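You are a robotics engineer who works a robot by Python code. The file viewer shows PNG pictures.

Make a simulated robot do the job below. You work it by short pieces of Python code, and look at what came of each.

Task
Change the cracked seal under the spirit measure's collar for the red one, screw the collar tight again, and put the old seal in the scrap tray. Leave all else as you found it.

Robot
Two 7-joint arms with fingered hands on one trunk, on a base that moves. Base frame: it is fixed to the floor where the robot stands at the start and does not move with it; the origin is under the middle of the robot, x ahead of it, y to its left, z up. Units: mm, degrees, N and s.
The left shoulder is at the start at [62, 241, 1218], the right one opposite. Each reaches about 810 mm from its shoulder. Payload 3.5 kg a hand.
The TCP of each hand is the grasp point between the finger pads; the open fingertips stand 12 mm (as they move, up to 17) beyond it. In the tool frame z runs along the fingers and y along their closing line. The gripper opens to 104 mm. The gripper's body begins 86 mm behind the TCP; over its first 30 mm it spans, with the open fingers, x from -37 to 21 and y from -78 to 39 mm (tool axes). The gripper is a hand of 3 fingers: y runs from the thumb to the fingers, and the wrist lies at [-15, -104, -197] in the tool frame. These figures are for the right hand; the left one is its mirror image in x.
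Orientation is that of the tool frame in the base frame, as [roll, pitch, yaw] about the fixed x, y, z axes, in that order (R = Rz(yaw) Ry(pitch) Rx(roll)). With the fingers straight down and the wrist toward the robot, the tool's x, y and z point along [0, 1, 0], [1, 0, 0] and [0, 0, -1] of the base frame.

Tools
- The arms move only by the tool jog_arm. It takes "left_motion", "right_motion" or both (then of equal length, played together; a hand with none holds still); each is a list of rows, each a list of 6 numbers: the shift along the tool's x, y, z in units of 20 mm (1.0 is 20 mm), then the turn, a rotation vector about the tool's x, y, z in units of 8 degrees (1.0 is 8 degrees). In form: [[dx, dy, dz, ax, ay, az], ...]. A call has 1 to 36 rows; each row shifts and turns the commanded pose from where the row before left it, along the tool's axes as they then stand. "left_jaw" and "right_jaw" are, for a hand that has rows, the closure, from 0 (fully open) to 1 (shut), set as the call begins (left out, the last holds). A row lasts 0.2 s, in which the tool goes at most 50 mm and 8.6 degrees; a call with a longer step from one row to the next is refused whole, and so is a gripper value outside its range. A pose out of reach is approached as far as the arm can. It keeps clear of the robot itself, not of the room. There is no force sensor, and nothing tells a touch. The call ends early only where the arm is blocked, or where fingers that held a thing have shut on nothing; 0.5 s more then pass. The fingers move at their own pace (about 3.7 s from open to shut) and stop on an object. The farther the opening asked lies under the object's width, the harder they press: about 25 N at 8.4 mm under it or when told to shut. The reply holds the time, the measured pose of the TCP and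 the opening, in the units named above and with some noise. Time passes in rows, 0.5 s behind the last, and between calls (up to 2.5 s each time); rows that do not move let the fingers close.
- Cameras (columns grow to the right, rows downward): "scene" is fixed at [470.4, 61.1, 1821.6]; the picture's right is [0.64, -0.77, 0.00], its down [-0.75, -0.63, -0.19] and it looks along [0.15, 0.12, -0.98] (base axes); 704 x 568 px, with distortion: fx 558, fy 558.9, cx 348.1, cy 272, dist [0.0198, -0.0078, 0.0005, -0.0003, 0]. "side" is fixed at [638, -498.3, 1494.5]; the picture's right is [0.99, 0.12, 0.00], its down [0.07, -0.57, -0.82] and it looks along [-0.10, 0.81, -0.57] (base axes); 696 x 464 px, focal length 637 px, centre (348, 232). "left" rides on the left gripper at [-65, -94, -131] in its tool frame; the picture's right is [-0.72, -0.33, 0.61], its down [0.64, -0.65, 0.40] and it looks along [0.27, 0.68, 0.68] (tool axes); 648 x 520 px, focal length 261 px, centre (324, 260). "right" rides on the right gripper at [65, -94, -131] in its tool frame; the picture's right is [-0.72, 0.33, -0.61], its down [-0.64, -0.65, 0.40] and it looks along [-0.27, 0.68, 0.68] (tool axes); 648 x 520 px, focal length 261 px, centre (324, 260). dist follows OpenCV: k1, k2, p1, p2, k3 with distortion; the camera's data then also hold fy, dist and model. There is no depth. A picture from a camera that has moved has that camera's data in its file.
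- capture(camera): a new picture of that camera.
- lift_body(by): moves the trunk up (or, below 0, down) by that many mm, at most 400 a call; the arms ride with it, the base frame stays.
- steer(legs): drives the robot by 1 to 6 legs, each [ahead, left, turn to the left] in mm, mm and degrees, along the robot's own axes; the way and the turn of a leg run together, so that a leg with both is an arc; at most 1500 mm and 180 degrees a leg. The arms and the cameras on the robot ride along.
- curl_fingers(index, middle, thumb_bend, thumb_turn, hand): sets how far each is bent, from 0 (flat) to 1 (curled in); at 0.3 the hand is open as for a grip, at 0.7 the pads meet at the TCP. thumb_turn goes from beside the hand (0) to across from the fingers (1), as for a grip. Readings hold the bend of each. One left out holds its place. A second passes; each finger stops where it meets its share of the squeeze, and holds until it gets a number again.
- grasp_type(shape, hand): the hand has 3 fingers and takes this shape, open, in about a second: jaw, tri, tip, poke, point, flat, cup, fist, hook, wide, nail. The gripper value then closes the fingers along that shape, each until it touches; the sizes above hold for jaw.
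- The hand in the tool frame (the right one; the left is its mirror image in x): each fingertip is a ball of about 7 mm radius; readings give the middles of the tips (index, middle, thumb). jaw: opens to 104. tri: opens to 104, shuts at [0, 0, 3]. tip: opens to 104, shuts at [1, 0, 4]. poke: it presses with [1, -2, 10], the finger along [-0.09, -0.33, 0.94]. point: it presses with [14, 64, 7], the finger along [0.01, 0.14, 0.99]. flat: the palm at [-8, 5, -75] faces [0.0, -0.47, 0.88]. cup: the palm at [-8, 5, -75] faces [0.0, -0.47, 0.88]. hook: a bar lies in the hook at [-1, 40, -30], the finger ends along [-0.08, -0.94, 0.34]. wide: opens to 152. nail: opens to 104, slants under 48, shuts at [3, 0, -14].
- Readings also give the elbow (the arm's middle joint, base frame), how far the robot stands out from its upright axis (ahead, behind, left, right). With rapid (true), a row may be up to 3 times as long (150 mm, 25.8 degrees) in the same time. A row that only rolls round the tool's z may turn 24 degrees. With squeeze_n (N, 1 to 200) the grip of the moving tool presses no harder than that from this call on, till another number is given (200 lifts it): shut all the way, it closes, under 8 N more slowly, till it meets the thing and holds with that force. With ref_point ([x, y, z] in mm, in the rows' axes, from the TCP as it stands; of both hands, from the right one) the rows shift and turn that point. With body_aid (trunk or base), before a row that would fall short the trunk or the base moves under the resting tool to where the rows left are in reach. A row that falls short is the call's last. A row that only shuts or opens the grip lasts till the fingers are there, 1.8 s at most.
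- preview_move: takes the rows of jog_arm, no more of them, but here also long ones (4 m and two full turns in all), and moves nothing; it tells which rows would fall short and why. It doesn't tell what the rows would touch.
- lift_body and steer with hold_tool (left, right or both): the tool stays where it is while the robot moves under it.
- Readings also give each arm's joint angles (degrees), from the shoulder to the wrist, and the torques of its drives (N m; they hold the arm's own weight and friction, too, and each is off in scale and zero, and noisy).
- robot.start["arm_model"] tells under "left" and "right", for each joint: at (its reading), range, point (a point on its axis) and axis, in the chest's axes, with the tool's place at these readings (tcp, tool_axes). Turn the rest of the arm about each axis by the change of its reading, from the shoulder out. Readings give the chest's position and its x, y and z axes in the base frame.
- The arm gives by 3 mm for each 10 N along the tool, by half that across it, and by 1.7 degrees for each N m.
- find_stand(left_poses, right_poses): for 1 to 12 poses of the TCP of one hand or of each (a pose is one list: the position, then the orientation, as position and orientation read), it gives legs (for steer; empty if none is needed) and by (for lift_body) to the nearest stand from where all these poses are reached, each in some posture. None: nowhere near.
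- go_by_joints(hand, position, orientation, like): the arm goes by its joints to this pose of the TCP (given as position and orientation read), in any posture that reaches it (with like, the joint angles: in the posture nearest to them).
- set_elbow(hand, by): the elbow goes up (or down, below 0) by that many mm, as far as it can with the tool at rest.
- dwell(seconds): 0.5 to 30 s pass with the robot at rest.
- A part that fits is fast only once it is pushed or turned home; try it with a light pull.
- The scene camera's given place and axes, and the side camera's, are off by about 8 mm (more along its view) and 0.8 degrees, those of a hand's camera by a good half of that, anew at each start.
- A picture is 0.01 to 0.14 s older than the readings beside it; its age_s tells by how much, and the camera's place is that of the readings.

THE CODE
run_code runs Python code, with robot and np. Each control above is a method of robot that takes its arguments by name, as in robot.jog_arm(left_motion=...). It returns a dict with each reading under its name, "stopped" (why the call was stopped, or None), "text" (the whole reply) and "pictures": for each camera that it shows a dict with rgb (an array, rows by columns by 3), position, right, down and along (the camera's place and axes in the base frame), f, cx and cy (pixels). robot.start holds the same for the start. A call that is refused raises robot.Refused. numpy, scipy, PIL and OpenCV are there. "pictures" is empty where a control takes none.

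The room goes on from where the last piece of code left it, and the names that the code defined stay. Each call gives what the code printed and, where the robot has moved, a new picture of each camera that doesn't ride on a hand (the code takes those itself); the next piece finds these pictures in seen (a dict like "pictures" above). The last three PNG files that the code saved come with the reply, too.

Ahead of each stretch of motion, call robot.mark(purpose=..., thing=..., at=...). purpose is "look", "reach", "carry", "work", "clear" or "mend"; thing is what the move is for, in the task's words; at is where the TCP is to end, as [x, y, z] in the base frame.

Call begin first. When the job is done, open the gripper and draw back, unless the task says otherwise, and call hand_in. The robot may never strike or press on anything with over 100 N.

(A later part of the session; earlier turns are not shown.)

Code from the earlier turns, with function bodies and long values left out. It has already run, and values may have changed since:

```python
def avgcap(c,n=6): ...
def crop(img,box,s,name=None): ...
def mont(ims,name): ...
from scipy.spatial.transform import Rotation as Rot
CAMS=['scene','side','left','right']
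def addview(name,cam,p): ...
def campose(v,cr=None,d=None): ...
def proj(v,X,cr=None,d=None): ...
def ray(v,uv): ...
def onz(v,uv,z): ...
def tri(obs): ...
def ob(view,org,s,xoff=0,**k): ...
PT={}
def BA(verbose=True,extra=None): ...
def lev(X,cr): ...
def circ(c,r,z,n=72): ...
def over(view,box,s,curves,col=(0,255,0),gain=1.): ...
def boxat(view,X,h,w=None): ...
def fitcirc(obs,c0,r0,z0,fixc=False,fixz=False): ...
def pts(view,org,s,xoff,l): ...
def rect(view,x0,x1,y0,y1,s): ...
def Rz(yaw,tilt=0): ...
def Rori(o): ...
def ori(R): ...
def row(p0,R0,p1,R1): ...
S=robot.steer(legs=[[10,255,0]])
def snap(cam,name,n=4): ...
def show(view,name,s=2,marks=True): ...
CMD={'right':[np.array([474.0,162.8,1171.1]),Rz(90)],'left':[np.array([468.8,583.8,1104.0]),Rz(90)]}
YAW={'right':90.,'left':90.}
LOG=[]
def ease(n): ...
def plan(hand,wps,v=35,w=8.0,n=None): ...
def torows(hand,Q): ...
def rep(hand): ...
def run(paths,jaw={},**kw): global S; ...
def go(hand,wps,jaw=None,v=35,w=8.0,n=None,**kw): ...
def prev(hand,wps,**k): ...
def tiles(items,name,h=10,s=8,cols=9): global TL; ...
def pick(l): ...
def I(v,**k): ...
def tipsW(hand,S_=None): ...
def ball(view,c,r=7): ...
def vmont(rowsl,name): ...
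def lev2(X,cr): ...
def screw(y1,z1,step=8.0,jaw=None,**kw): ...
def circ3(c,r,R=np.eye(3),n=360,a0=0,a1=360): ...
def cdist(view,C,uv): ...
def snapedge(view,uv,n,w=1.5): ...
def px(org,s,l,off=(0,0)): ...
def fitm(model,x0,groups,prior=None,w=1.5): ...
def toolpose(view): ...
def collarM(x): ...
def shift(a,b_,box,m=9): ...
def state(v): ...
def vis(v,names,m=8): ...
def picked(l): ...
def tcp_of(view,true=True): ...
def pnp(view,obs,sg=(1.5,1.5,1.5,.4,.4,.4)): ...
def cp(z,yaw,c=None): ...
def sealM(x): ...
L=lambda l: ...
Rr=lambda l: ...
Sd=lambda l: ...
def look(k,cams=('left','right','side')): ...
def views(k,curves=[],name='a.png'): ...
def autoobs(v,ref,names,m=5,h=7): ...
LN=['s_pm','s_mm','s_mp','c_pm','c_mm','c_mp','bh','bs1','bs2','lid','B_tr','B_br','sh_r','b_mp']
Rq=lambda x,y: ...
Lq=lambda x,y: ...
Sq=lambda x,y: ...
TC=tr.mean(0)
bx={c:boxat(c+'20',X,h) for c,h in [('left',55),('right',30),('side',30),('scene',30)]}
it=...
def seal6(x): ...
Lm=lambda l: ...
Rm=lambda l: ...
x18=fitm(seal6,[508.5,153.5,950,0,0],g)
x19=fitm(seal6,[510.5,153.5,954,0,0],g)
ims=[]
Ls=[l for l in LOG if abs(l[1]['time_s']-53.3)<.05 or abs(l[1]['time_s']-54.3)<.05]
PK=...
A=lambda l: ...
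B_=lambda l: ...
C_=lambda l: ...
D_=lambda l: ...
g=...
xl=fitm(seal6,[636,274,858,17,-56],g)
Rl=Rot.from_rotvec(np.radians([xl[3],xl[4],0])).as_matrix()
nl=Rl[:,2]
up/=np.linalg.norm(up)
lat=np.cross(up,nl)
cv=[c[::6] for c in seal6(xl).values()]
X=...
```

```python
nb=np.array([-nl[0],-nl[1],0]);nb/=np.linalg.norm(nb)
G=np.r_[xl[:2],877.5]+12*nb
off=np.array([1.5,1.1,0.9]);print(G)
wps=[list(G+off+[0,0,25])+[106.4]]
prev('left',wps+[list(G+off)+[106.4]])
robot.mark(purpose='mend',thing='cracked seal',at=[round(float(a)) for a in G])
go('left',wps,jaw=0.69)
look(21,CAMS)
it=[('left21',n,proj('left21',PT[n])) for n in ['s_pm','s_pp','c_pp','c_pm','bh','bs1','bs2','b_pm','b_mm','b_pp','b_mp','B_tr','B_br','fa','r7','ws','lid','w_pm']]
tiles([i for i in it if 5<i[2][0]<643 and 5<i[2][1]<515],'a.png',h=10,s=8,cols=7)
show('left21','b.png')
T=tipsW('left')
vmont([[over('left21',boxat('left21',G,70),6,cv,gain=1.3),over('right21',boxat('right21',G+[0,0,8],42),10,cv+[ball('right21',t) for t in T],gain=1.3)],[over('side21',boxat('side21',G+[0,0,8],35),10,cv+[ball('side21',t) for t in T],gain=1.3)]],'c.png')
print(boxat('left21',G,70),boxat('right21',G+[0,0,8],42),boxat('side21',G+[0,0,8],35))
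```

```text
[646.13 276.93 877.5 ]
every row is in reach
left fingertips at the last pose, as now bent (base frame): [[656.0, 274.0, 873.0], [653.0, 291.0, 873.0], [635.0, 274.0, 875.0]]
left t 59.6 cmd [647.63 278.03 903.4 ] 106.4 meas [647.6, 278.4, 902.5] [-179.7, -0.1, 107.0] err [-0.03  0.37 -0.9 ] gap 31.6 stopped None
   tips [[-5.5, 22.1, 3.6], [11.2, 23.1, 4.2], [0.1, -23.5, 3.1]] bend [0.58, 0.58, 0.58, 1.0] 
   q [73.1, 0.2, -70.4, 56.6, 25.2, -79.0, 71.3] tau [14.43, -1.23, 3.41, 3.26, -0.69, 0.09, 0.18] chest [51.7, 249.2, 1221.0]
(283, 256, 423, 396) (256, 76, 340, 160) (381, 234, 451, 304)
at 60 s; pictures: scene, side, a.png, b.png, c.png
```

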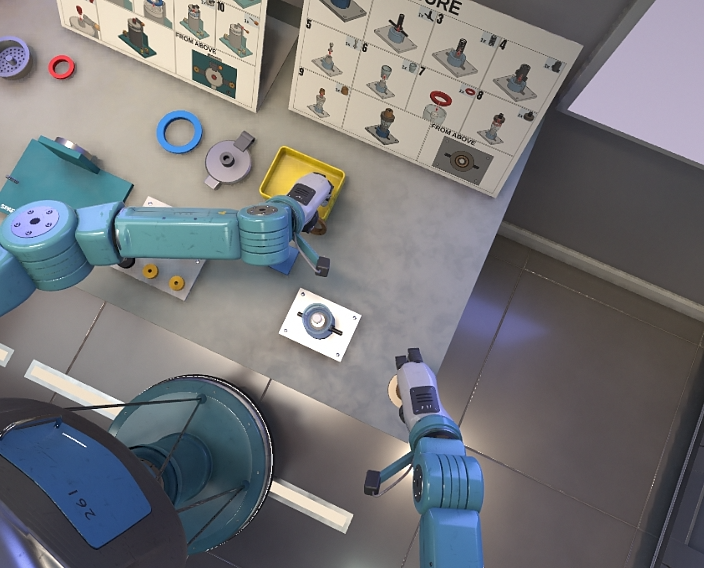

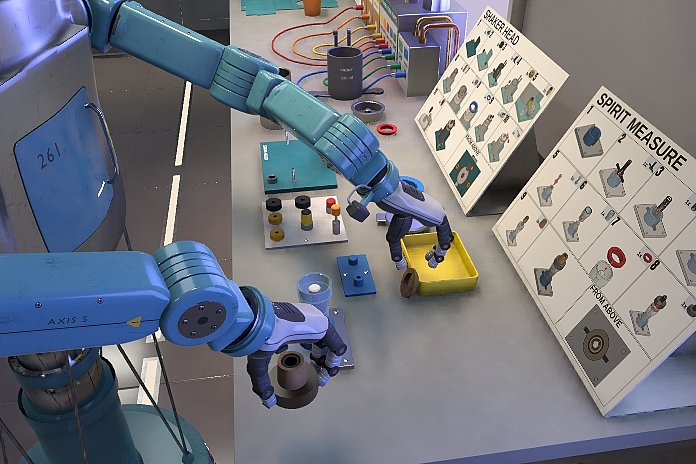

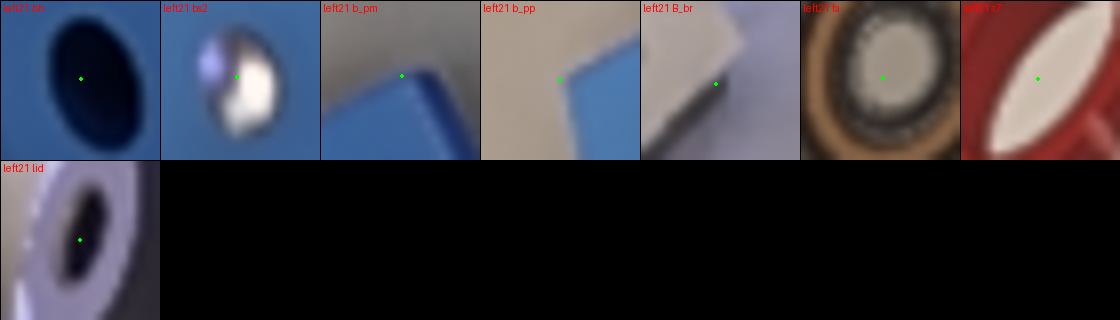

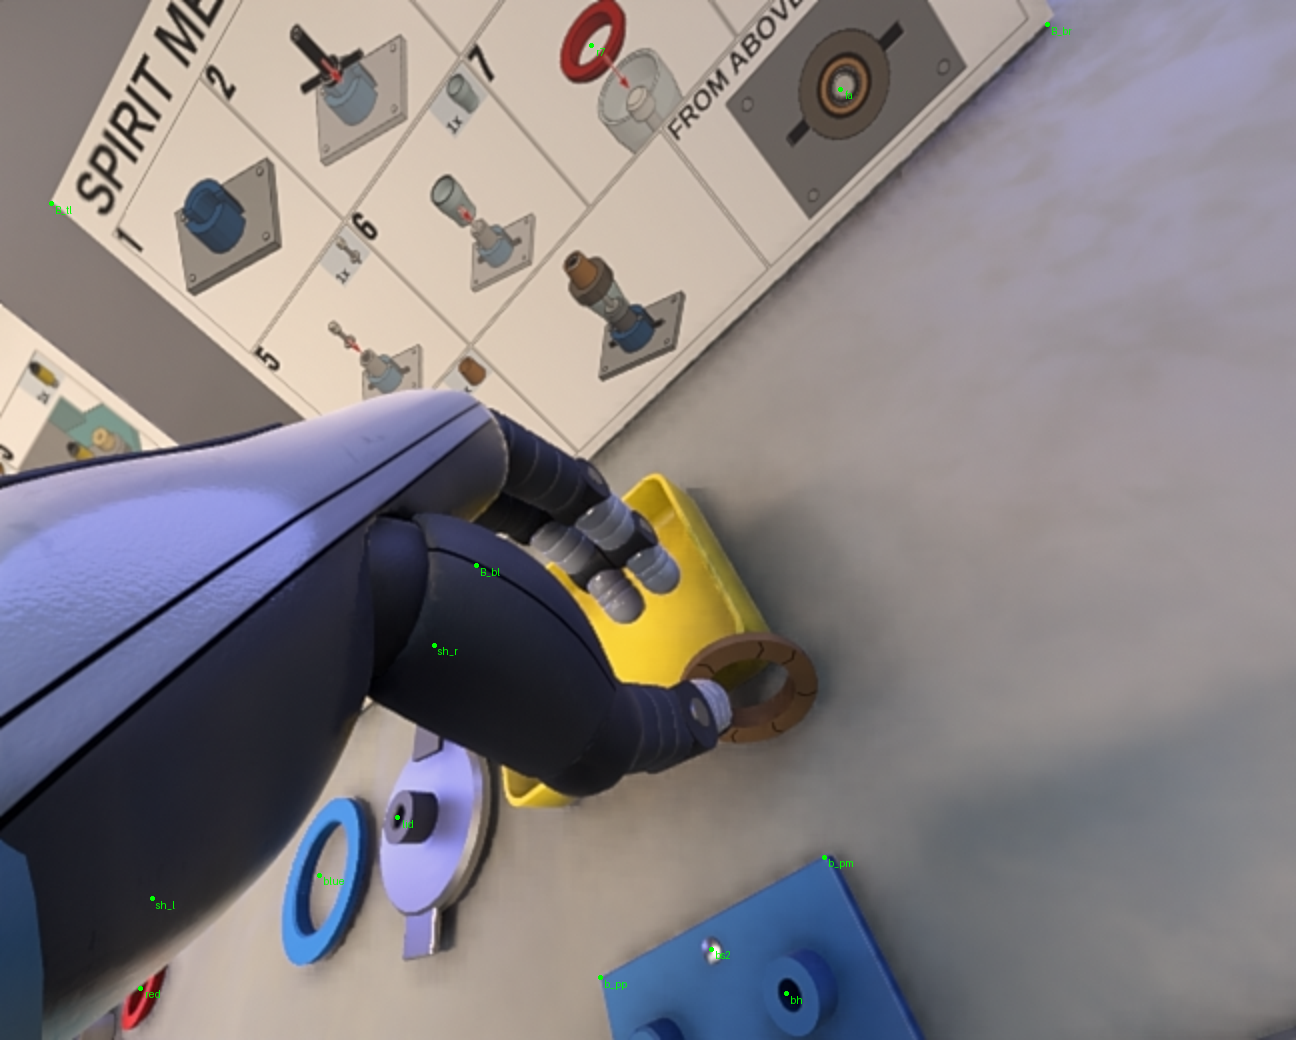

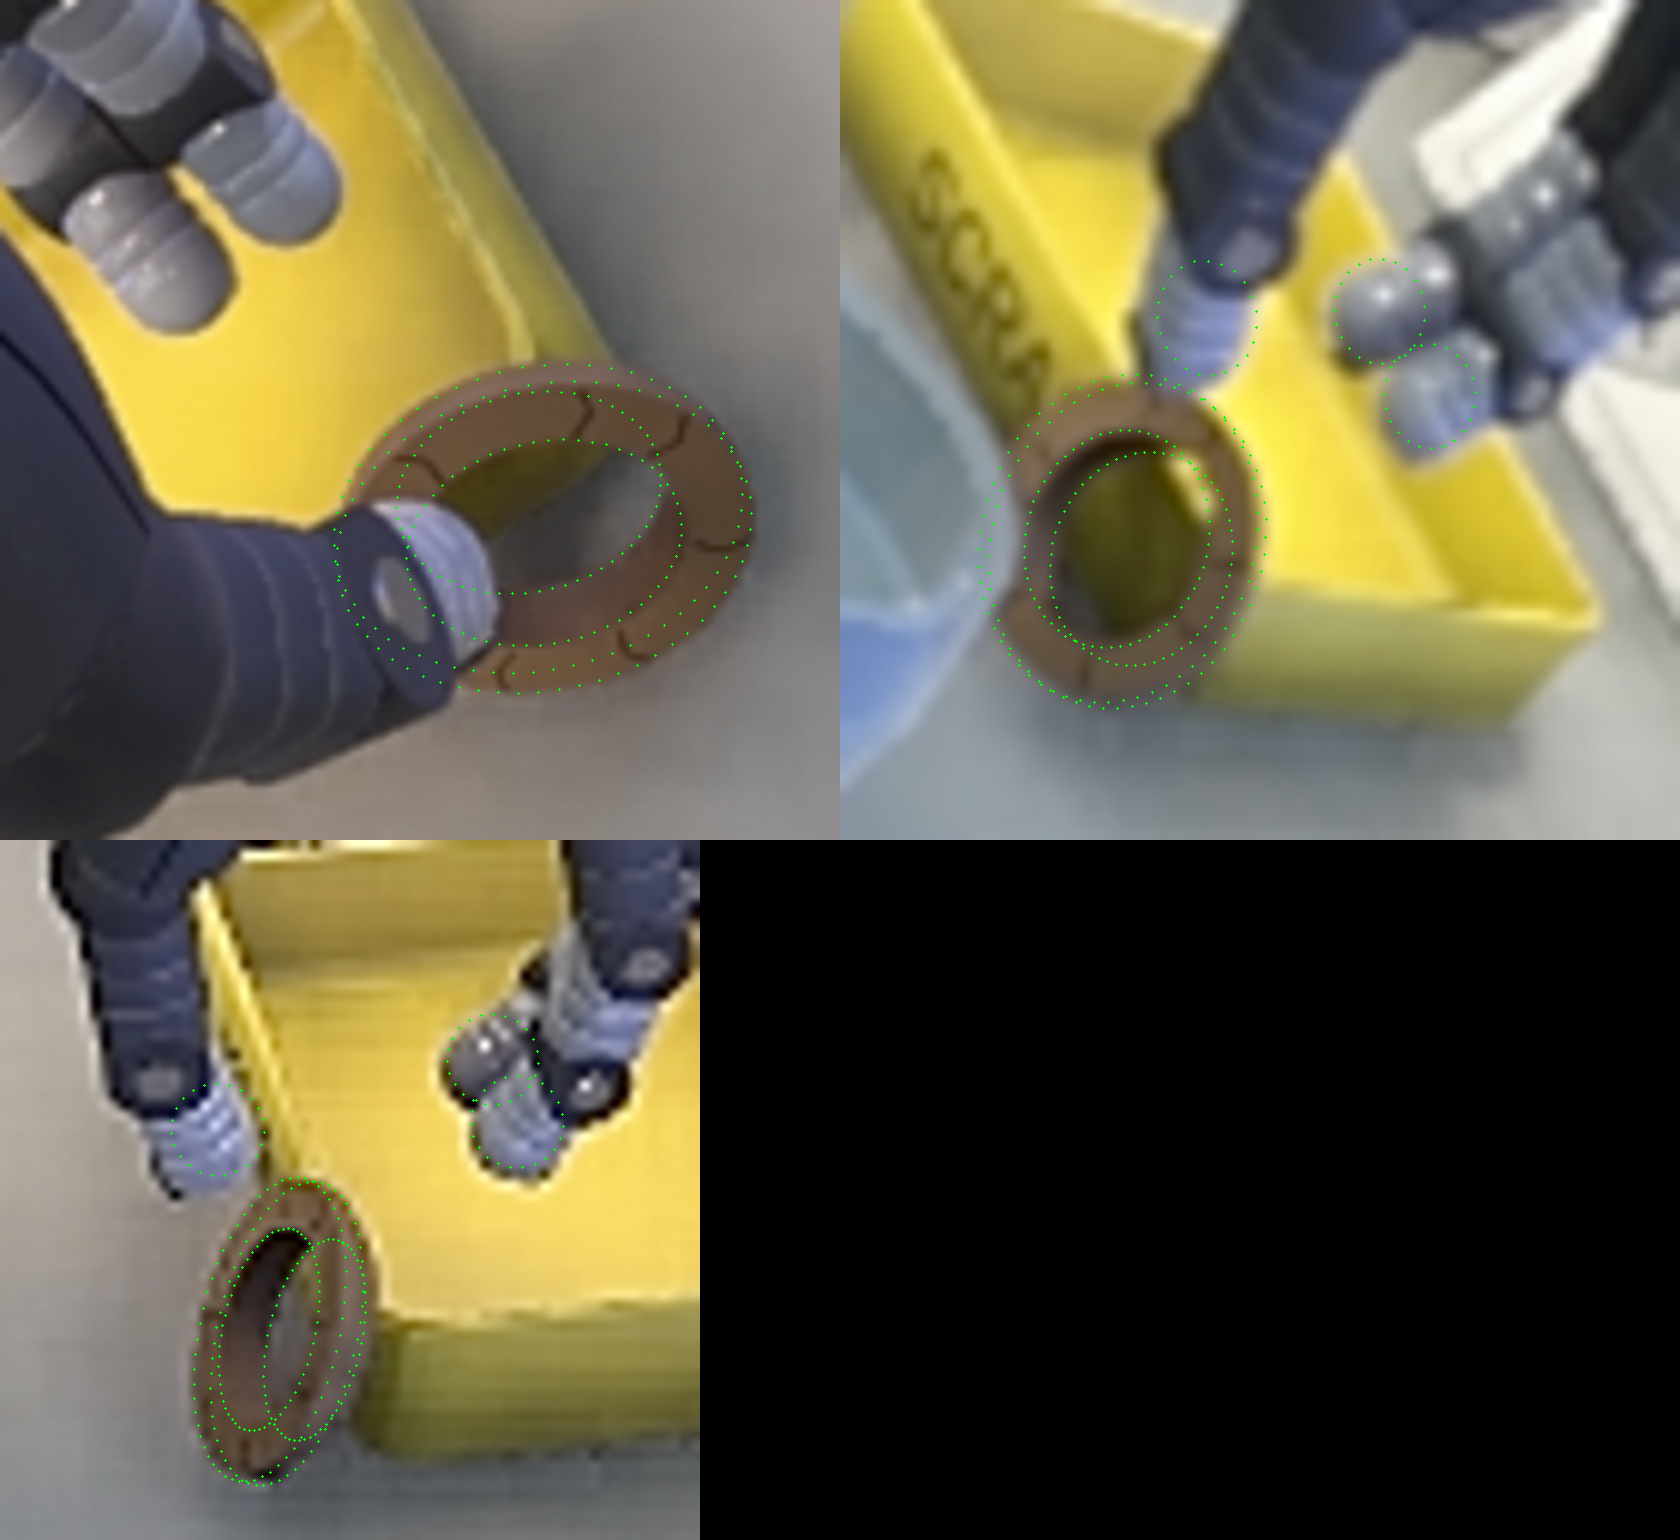

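```python
PK=picked([(96,84),(241,83),(413,68),(562,76),(743,45),(893,66),(1050,78),(85,236)]);del PK['left21']['B_br']
pnp('left21',PK['left21'])
CMD['left'][1]=Rz(106.8);YAW['left']=106.8
p=CMD['left'][0]+[0,0,-25.8]
go('left',[list(p)+[106.8]],v=13)
run({'left':np.array([list(p)+[106.8]]*7)},{'left':1.0},squeeze_n=5)
look(22)
def v2(k,G,cv=[]):
    k=str(k);vmont([[over('left'+k,(270,256,430,396),6,cv,gain=1.3),over('right'+k,boxat('right'+k,G,42),10,cv,gain=1.3)],[over('side'+k,boxat('side'+k,G,35,50),10,cv,gain=1.3)]],'c.png')
v2(22,G)
```

```text
left21 true [648.59 278.78 901.61] true-read [-0.55  1.39 -1.24] rot [ 0.33 -0.5  -0.01] rms 0.42
left t 60.4 cmd [647.63 278.03 877.6 ] 106.8 meas [648.0, 277.1, 879.4] [-179.9, -0.2, 106.8] err [ 0.37 -0.93  1.8 ] gap 31.6 stopped None
   tips [[-5.5, 22.1, 3.6], [11.2, 23.1, 4.2], [0.1, -23.5, 3.1]] bend [0.58, 0.58, 0.58, 1.0] 
   q [71.2, -1.1, -71.0, 52.9, 23.6, -75.5, 71.6] tau [13.97, -1.25, 3.05, 3.12, -0.59, 0.21, 0.17] chest [51.5, 249.1, 1221.0]
left t 63.5 cmd [647.63 278.03 877.6 ] 106.8 meas [647.9, 276.9, 879.2] [-179.9, -0.1, 106.8] err [ 0.27 -1.13  1.6 ] gap 0.0 stopped None
   tips [[-5.6, 7.4, 3.5], [10.3, 6.1, 4.1], [0.1, -6.4, 3.8]] bend [0.7, 0.7, 0.7, 1.0] 
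   q [71.1, -1.0, -71.0, 53.0, 23.6, -75.4, 71.6] tau [14.81, -0.86, 3.28, 2.9, -0.63, 0.08, 0.13] chest [51.6, 249.2, 1221.0]
at 64 s; pictures: scene, side, c.png
```

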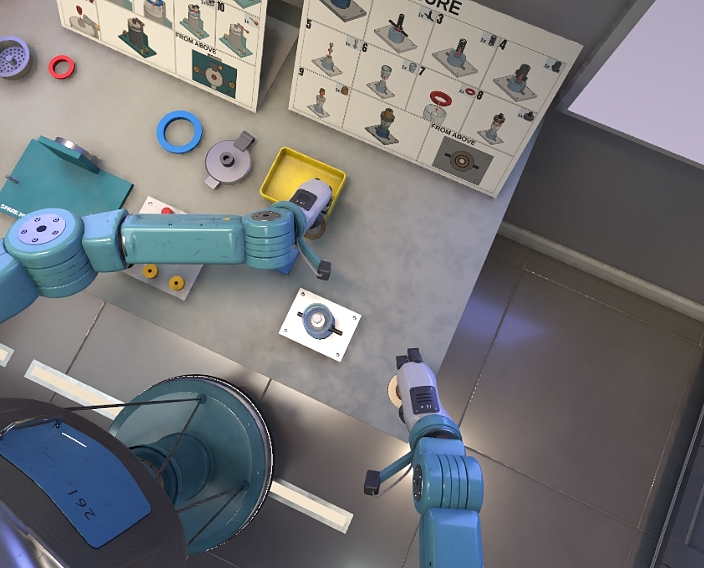

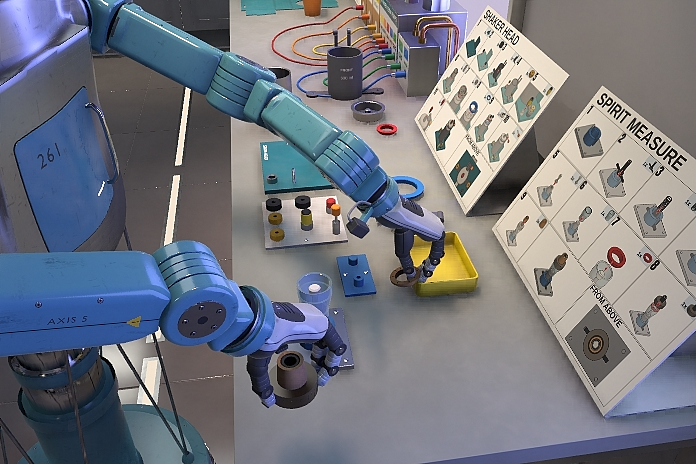

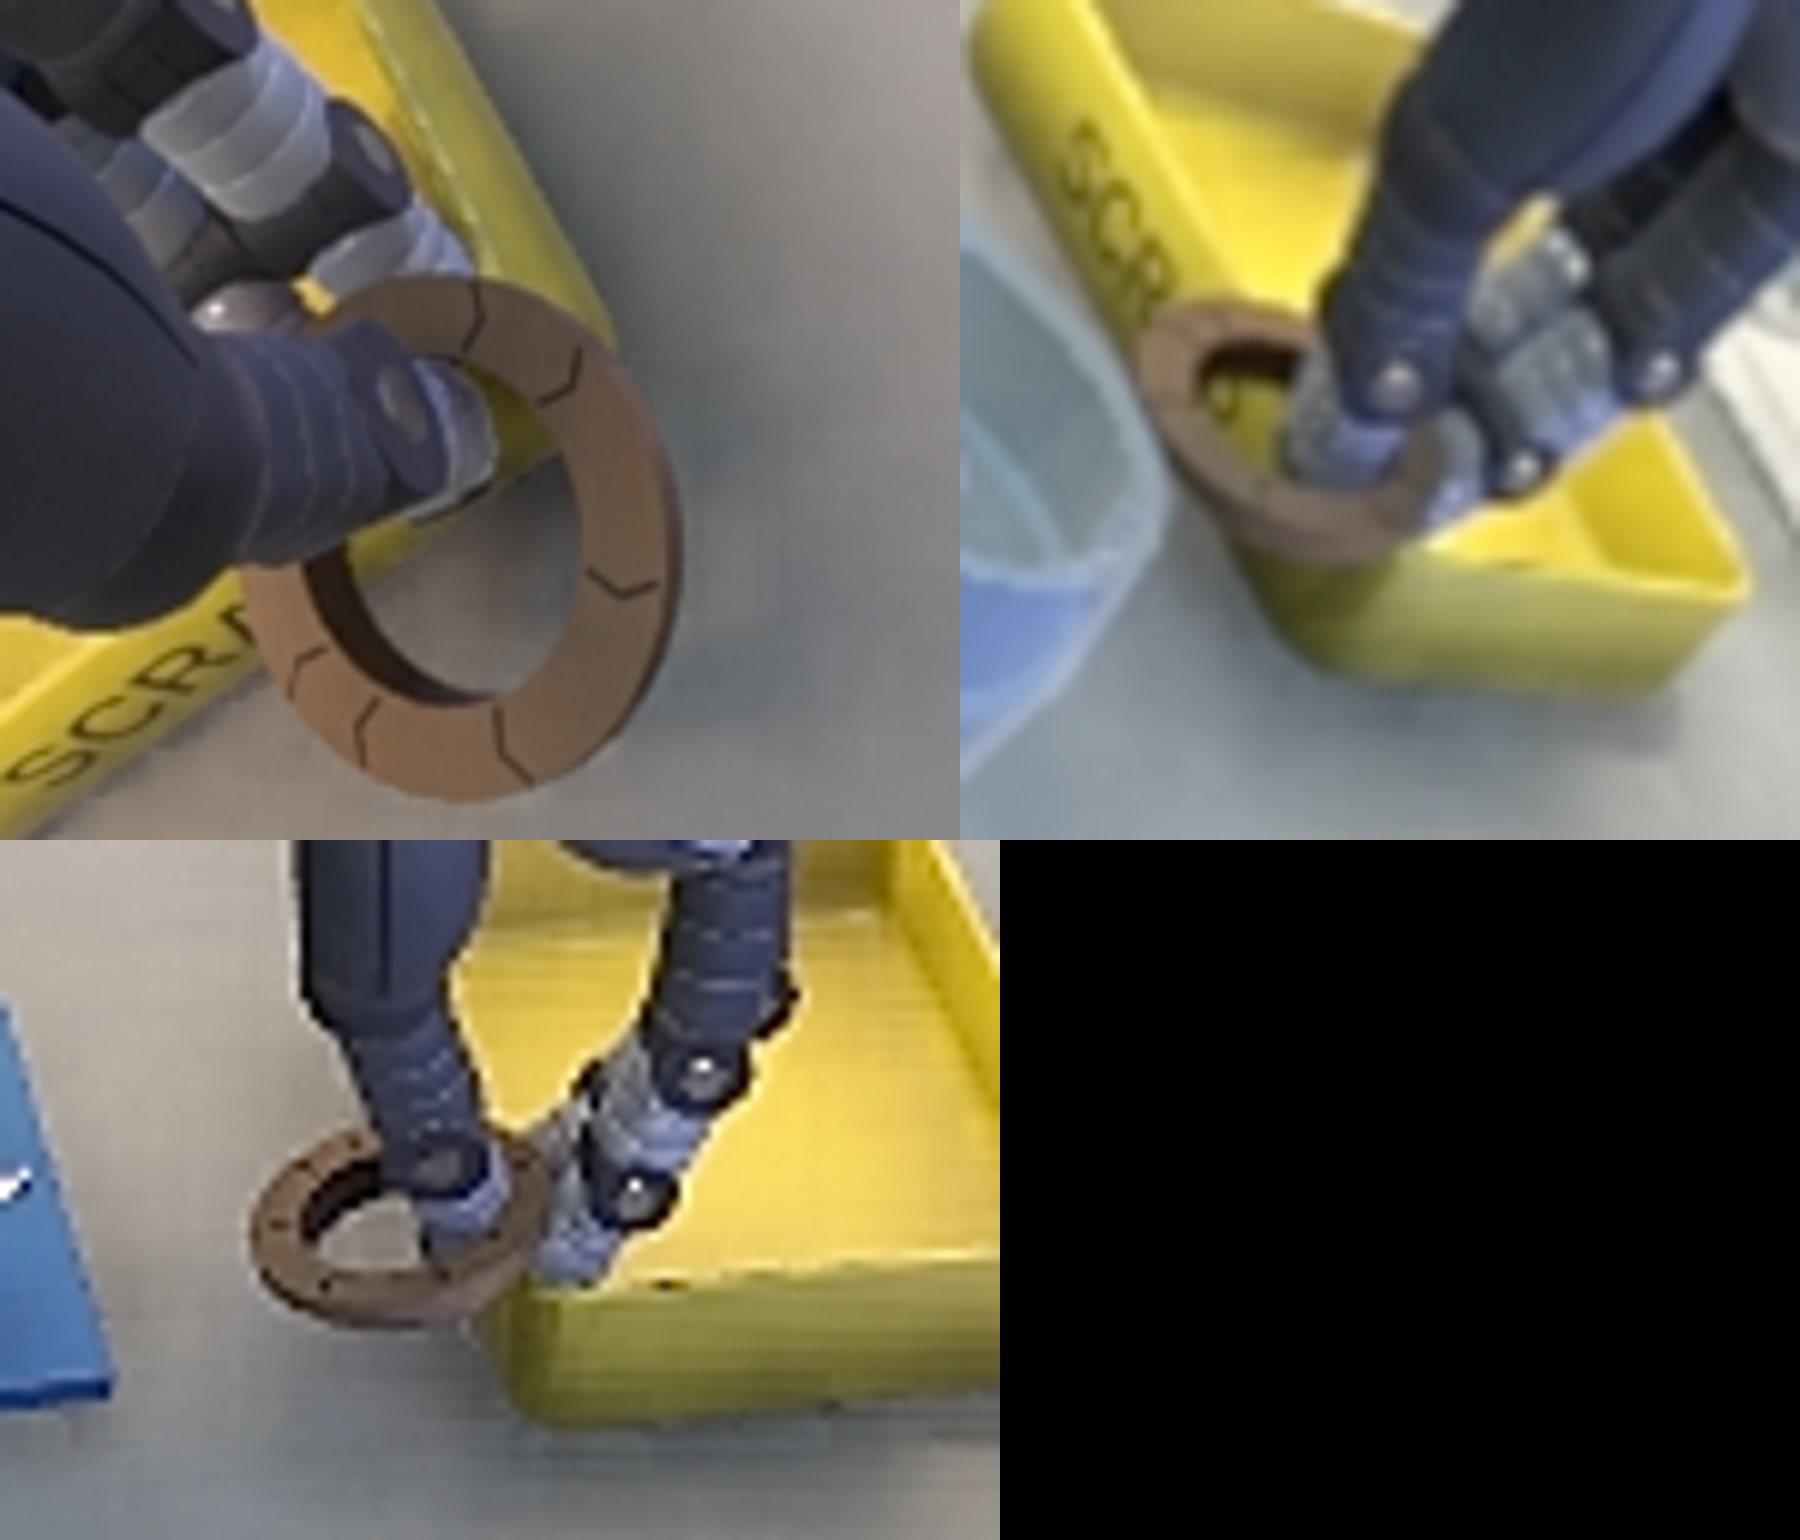

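```python
print('tray',shift('side0','side22',(452,262,482,300),5))
p=CMD['left'][0];tg=np.r_[TC[:2],853.5]+4*nb+[1,0,0]
wps=[(p[0],p[1],888,106.8),((p[0]+tg[0])/2,(p[1]+tg[1])/2,893,106.4),(tg[0],tg[1],884,106),(tg[0],tg[1],tg[2],106)]
prev('left',wps,v=16)
robot.mark(purpose='carry',thing='cracked seal',at=[round(float(a)) for a in tg])
go('left',wps,v=16)
look(23);v2(23,tg)
```

```text
tray (array([-0.17,  0.83]), 0.99)
every row is in reach
left fingertips at the last pose, as now bent (base frame): [[693.0, 336.0, 849.0], [688.0, 353.0, 849.0], [679.0, 338.0, 849.0]]
left t 65.9 cmd [683.96 340.79 853.5 ] 106.0 meas [683.3, 338.7, 855.5] [-179.9, 0.0, 105.6] err [-0.66 -2.09  2.  ] gap 0.0 stopped None
   tips [[-5.6, 7.4, 3.5], [10.3, 6.1, 4.1], [-0.1, -6.0, 2.5]] bend [0.69, 0.7, 0.7, 1.0] 
   q [70.7, 2.1, -67.9, 43.5, 25.2, -64.4, 62.5] tau [12.08, -0.11, 1.91, 1.65, -0.18, 0.14, 0.1] chest [50.5, 251.5, 1220.1]
at 66 s; pictures: scene, side, c.png
```

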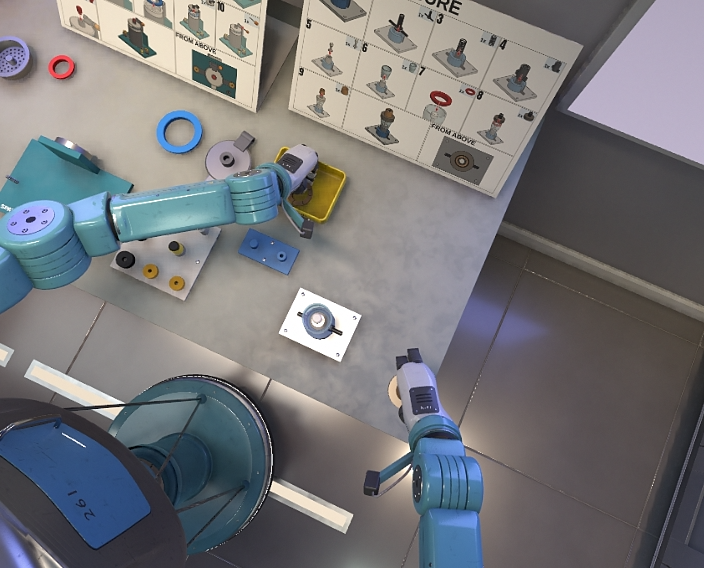

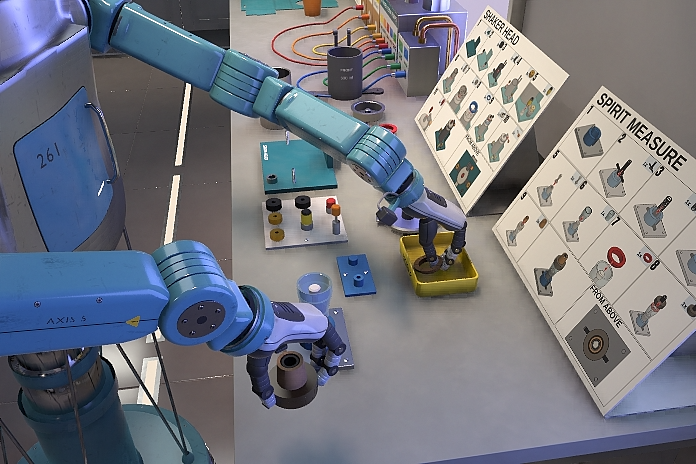

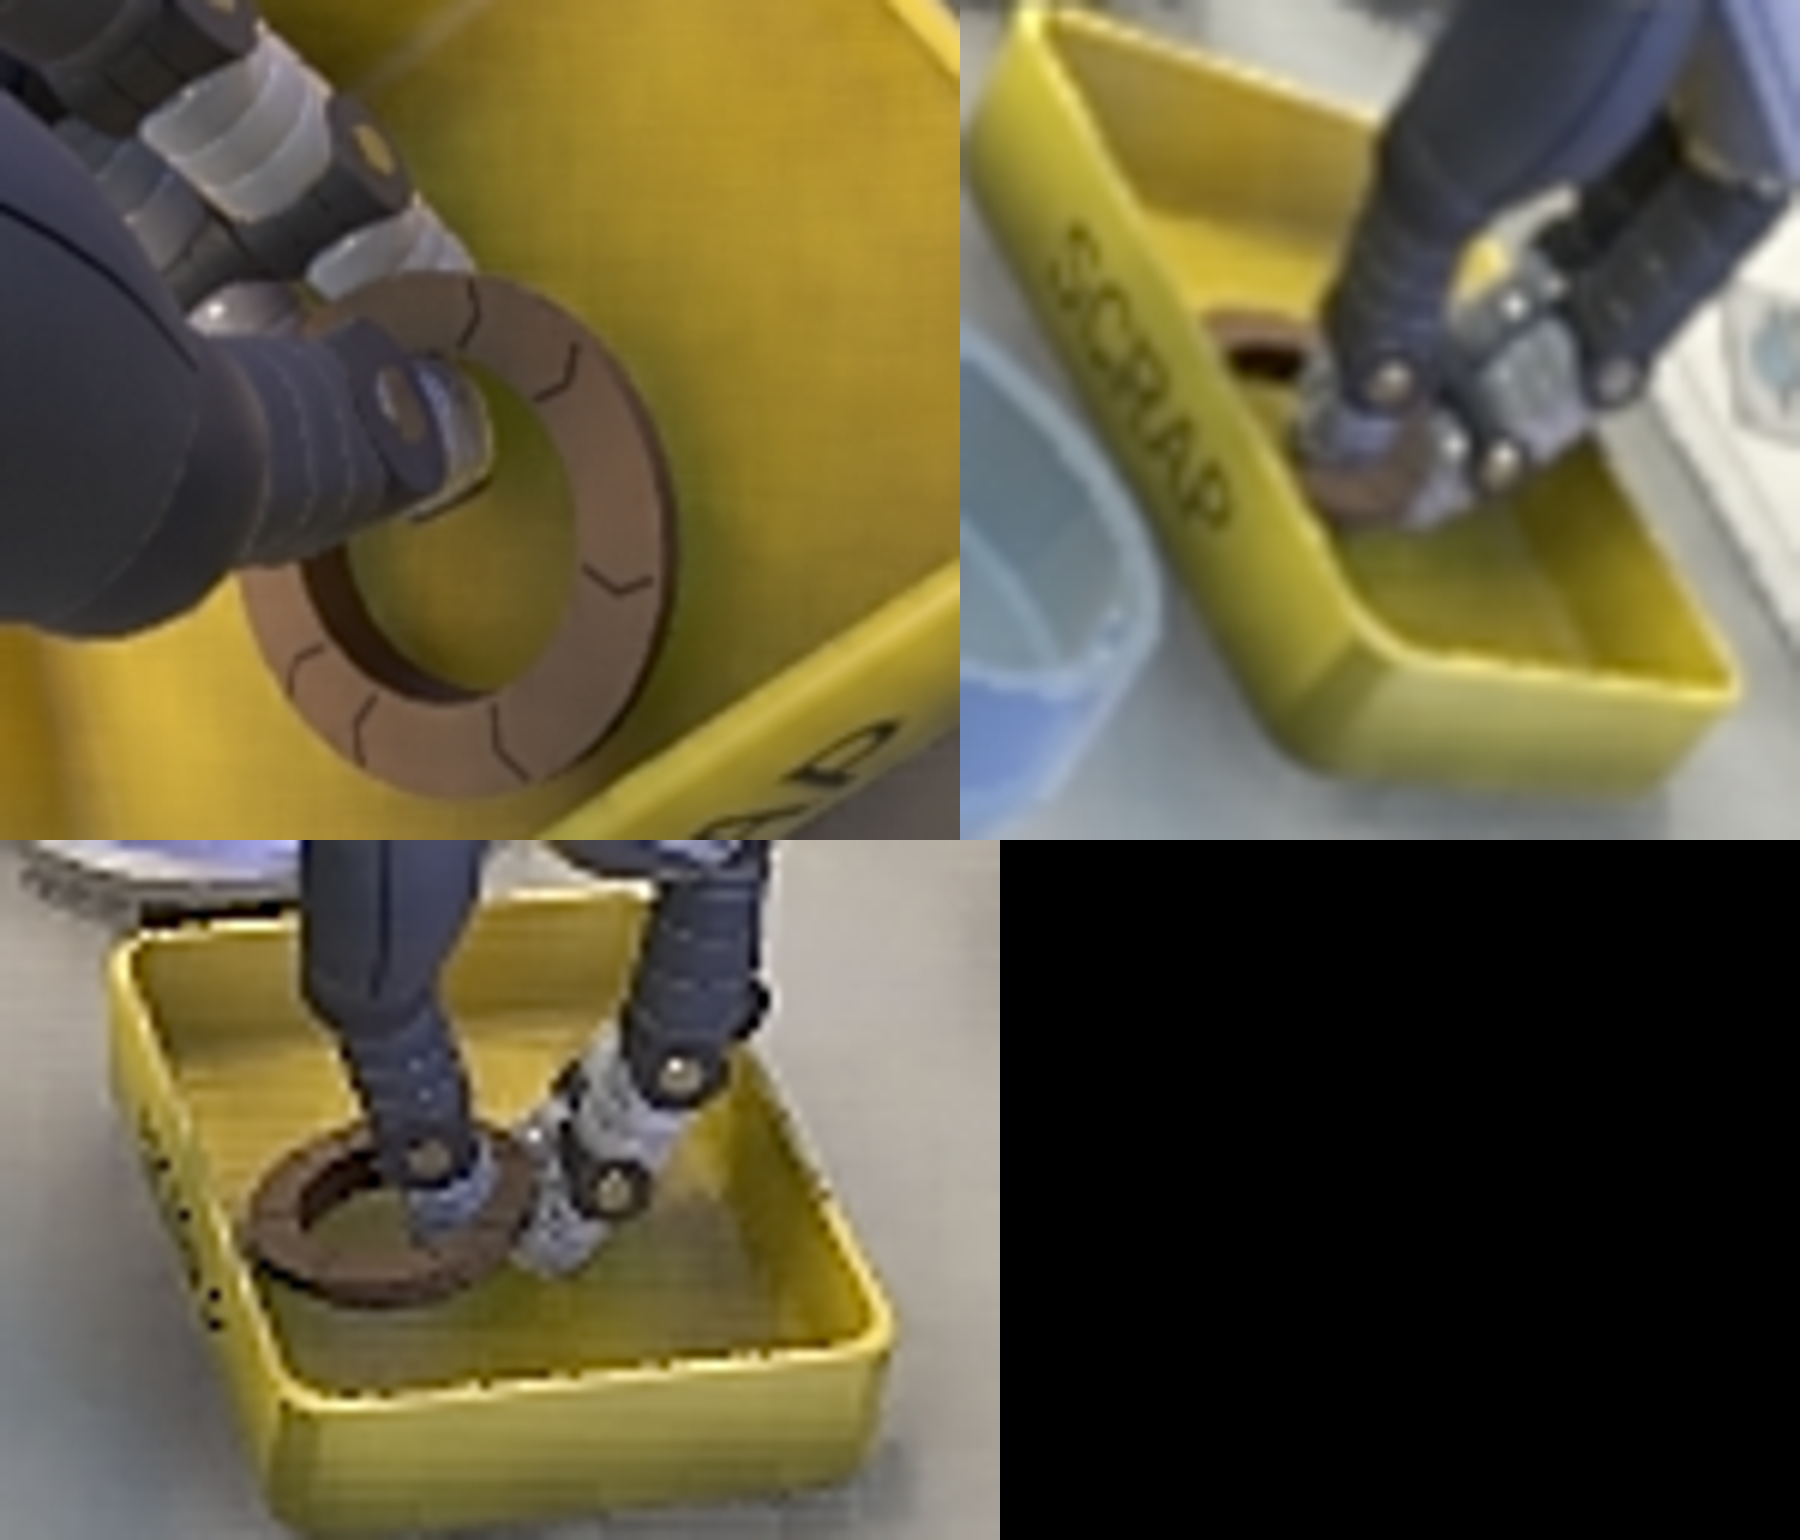

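```python
p=CMD['left'][0].copy()
robot.mark(purpose='clear',thing='cracked seal',at=[684,341,895])
run({'left':np.array([list(p+[0,0,dz])+[106] for dz in (0,0,0,0,3,10,22,40)])},{'left':0.8},squeeze_n=200)
look(24);v2(24,tg)
```

```text
left t 69.9 cmd [683.96 340.79 893.5 ] 106.0 meas [684.3, 343.1, 894.2] [-179.8, 0.0, 105.8] err [0.34 2.31 0.7 ] gap 20.7 stopped None
   tips [[-5.8, 18.1, 3.6], [11.5, 17.3, 3.8], [0.5, -19.1, 3.3]] bend [0.62, 0.62, 0.62, 1.0] 
   q [73.9, 5.5, -68.9, 50.8, 28.6, -70.3, 63.0] tau [16.04, -0.62, 3.42, 2.81, -0.53, 0.25, 0.11] chest [52.0, 250.7, 1219.0]
at 70 s; pictures: scene, side, c.png
```

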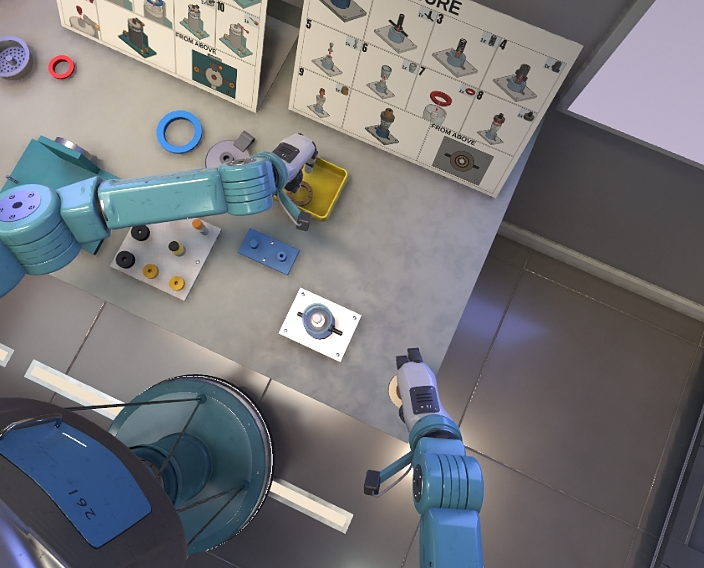

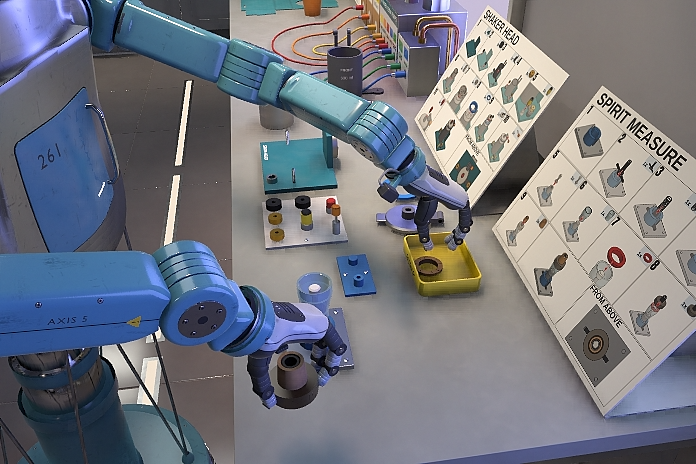

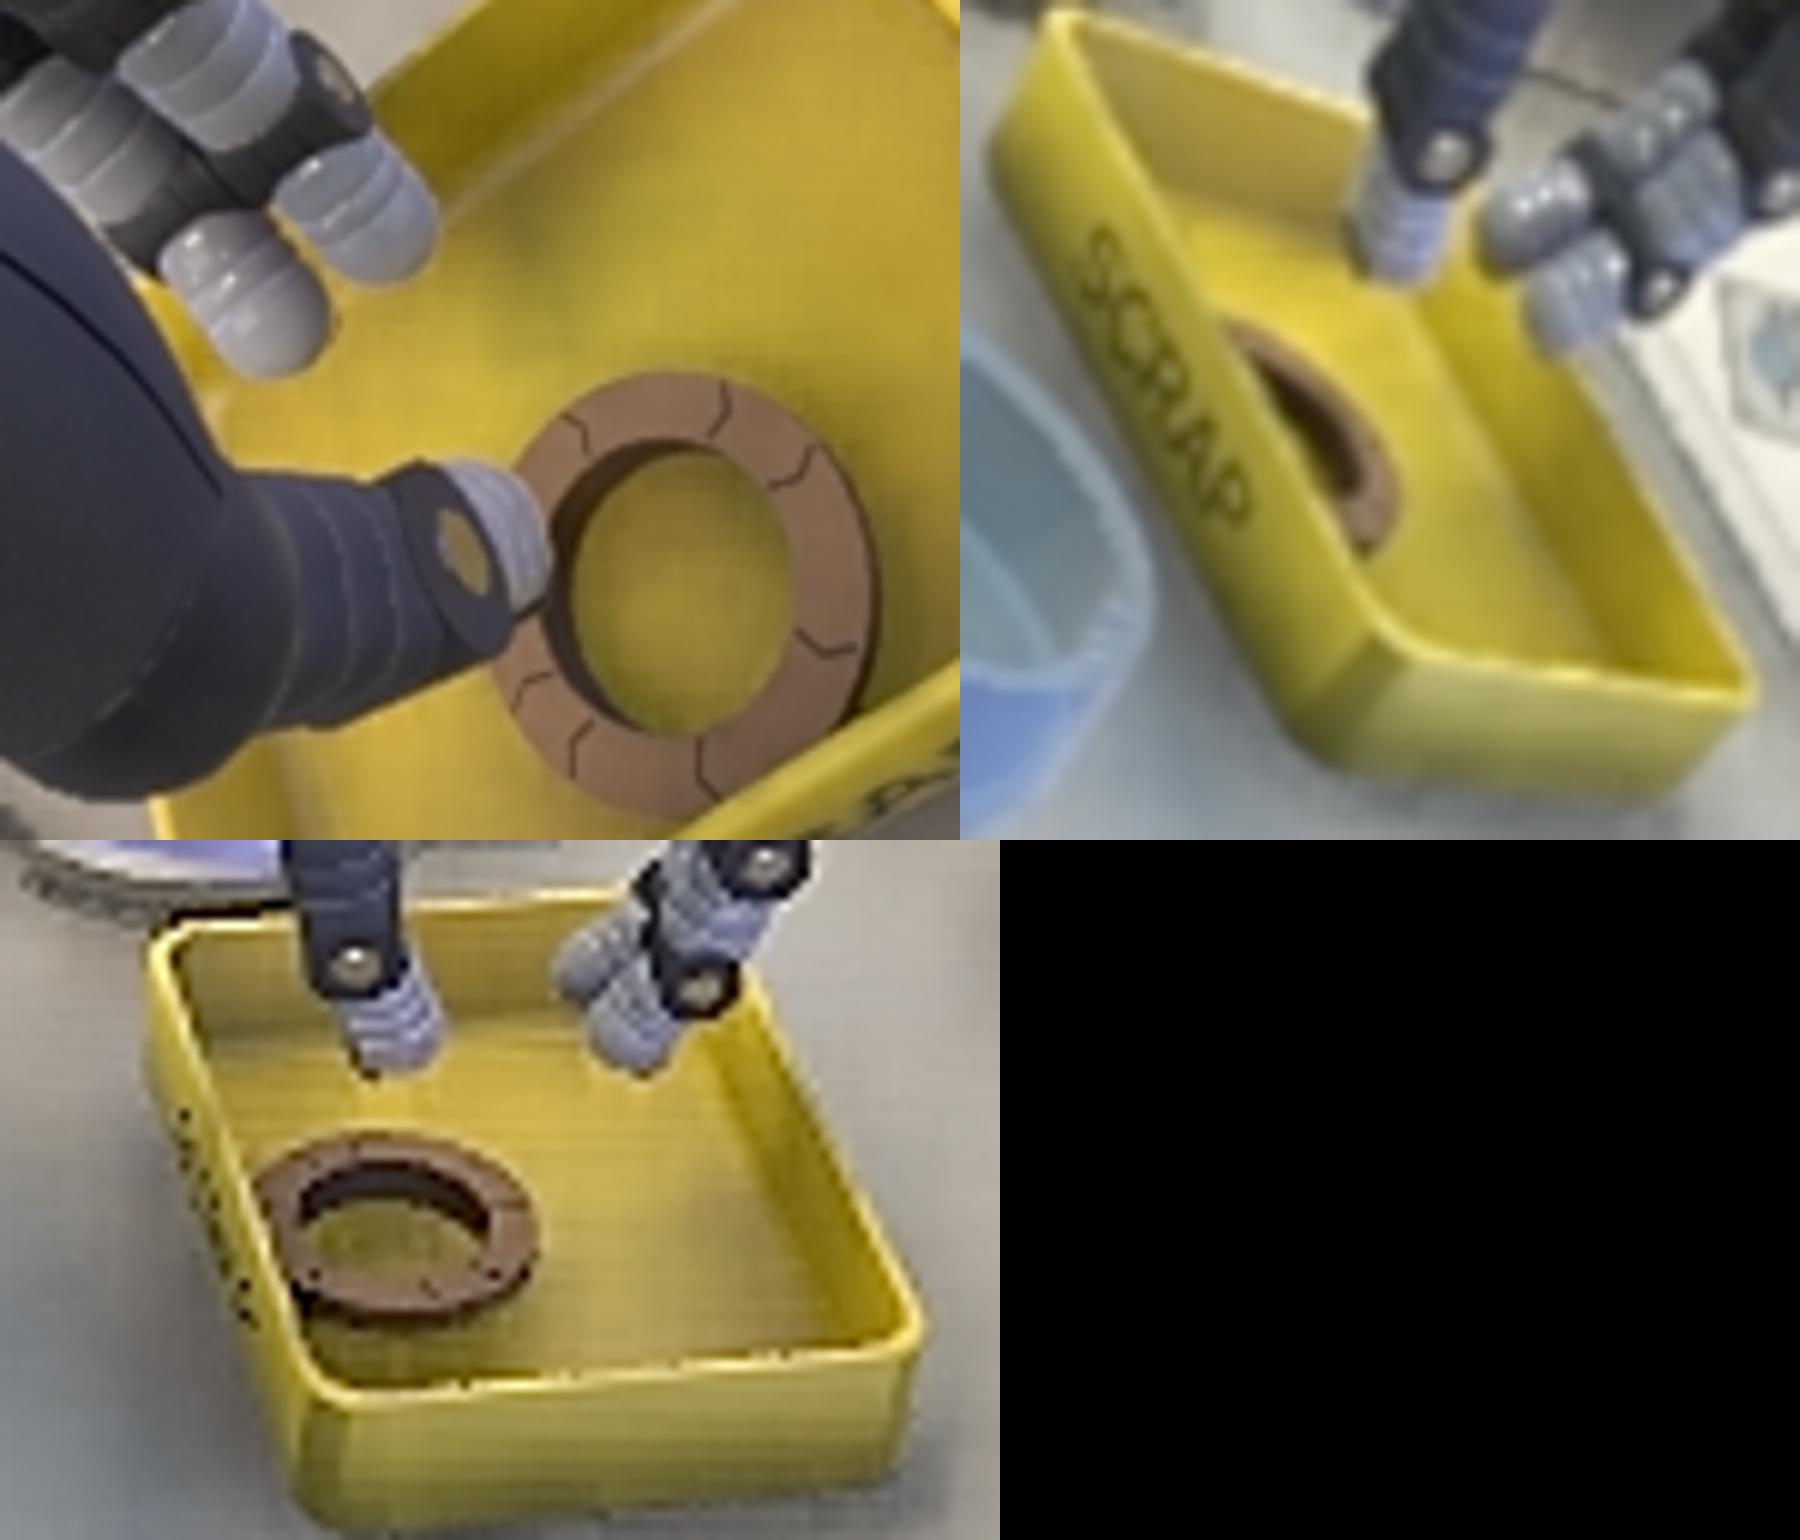

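```python
show('left23','a.png');show('left24','b.png')
NM2=['bh','bs1','bs2','b_pm','b_mm','b_pp','b_mp','B_tr','B_tl','fa','r7','lid','B_br']
it=[(v,n,proj(v,PT[n])) for v in('left23','left24') for n in NM2]
tiles([i for i in it if 5<i[2][0]<643 and 5<i[2][1]<515],'c.png',h=10,s=8,cols=7)
for l in LOG[-6:]: print(l[0]['left'],l[1]['left_position'],l[1]['left_joint torques'])
```

```text
(array([675.14, 342.84, 882.  ]), 40.0) [657.2, 323.8, 930.1] [16.14, 0.2, 4.38, 2.88, -0.03, 0.49, 0.14]
(array([647.63, 278.03, 903.4 ]), 106.4) [647.6, 278.4, 902.5] [14.43, -1.23, 3.41, 3.26, -0.69, 0.09, 0.18]
(array([647.63, 278.03, 877.6 ]), 106.8) [648.0, 277.1, 879.4] [13.97, -1.25, 3.05, 3.12, -0.59, 0.21, 0.17]
(array([647.63, 278.03, 877.6 ]), 106.8) [647.9, 276.9, 879.2] [14.81, -0.86, 3.28, 2.9, -0.63, 0.08, 0.13]
(array([683.96, 340.79, 853.5 ]), 106.0) [683.3, 338.7, 855.5] [12.08, -0.11, 1.91, 1.65, -0.18, 0.14, 0.1]
(array([683.96, 340.79, 893.5 ]), 106.0) [684.3, 343.1, 894.2] [16.04, -0.62, 3.42, 2.81, -0.53, 0.25, 0.11]
at 70 s; pictures: a.png, b.png, c.png
```

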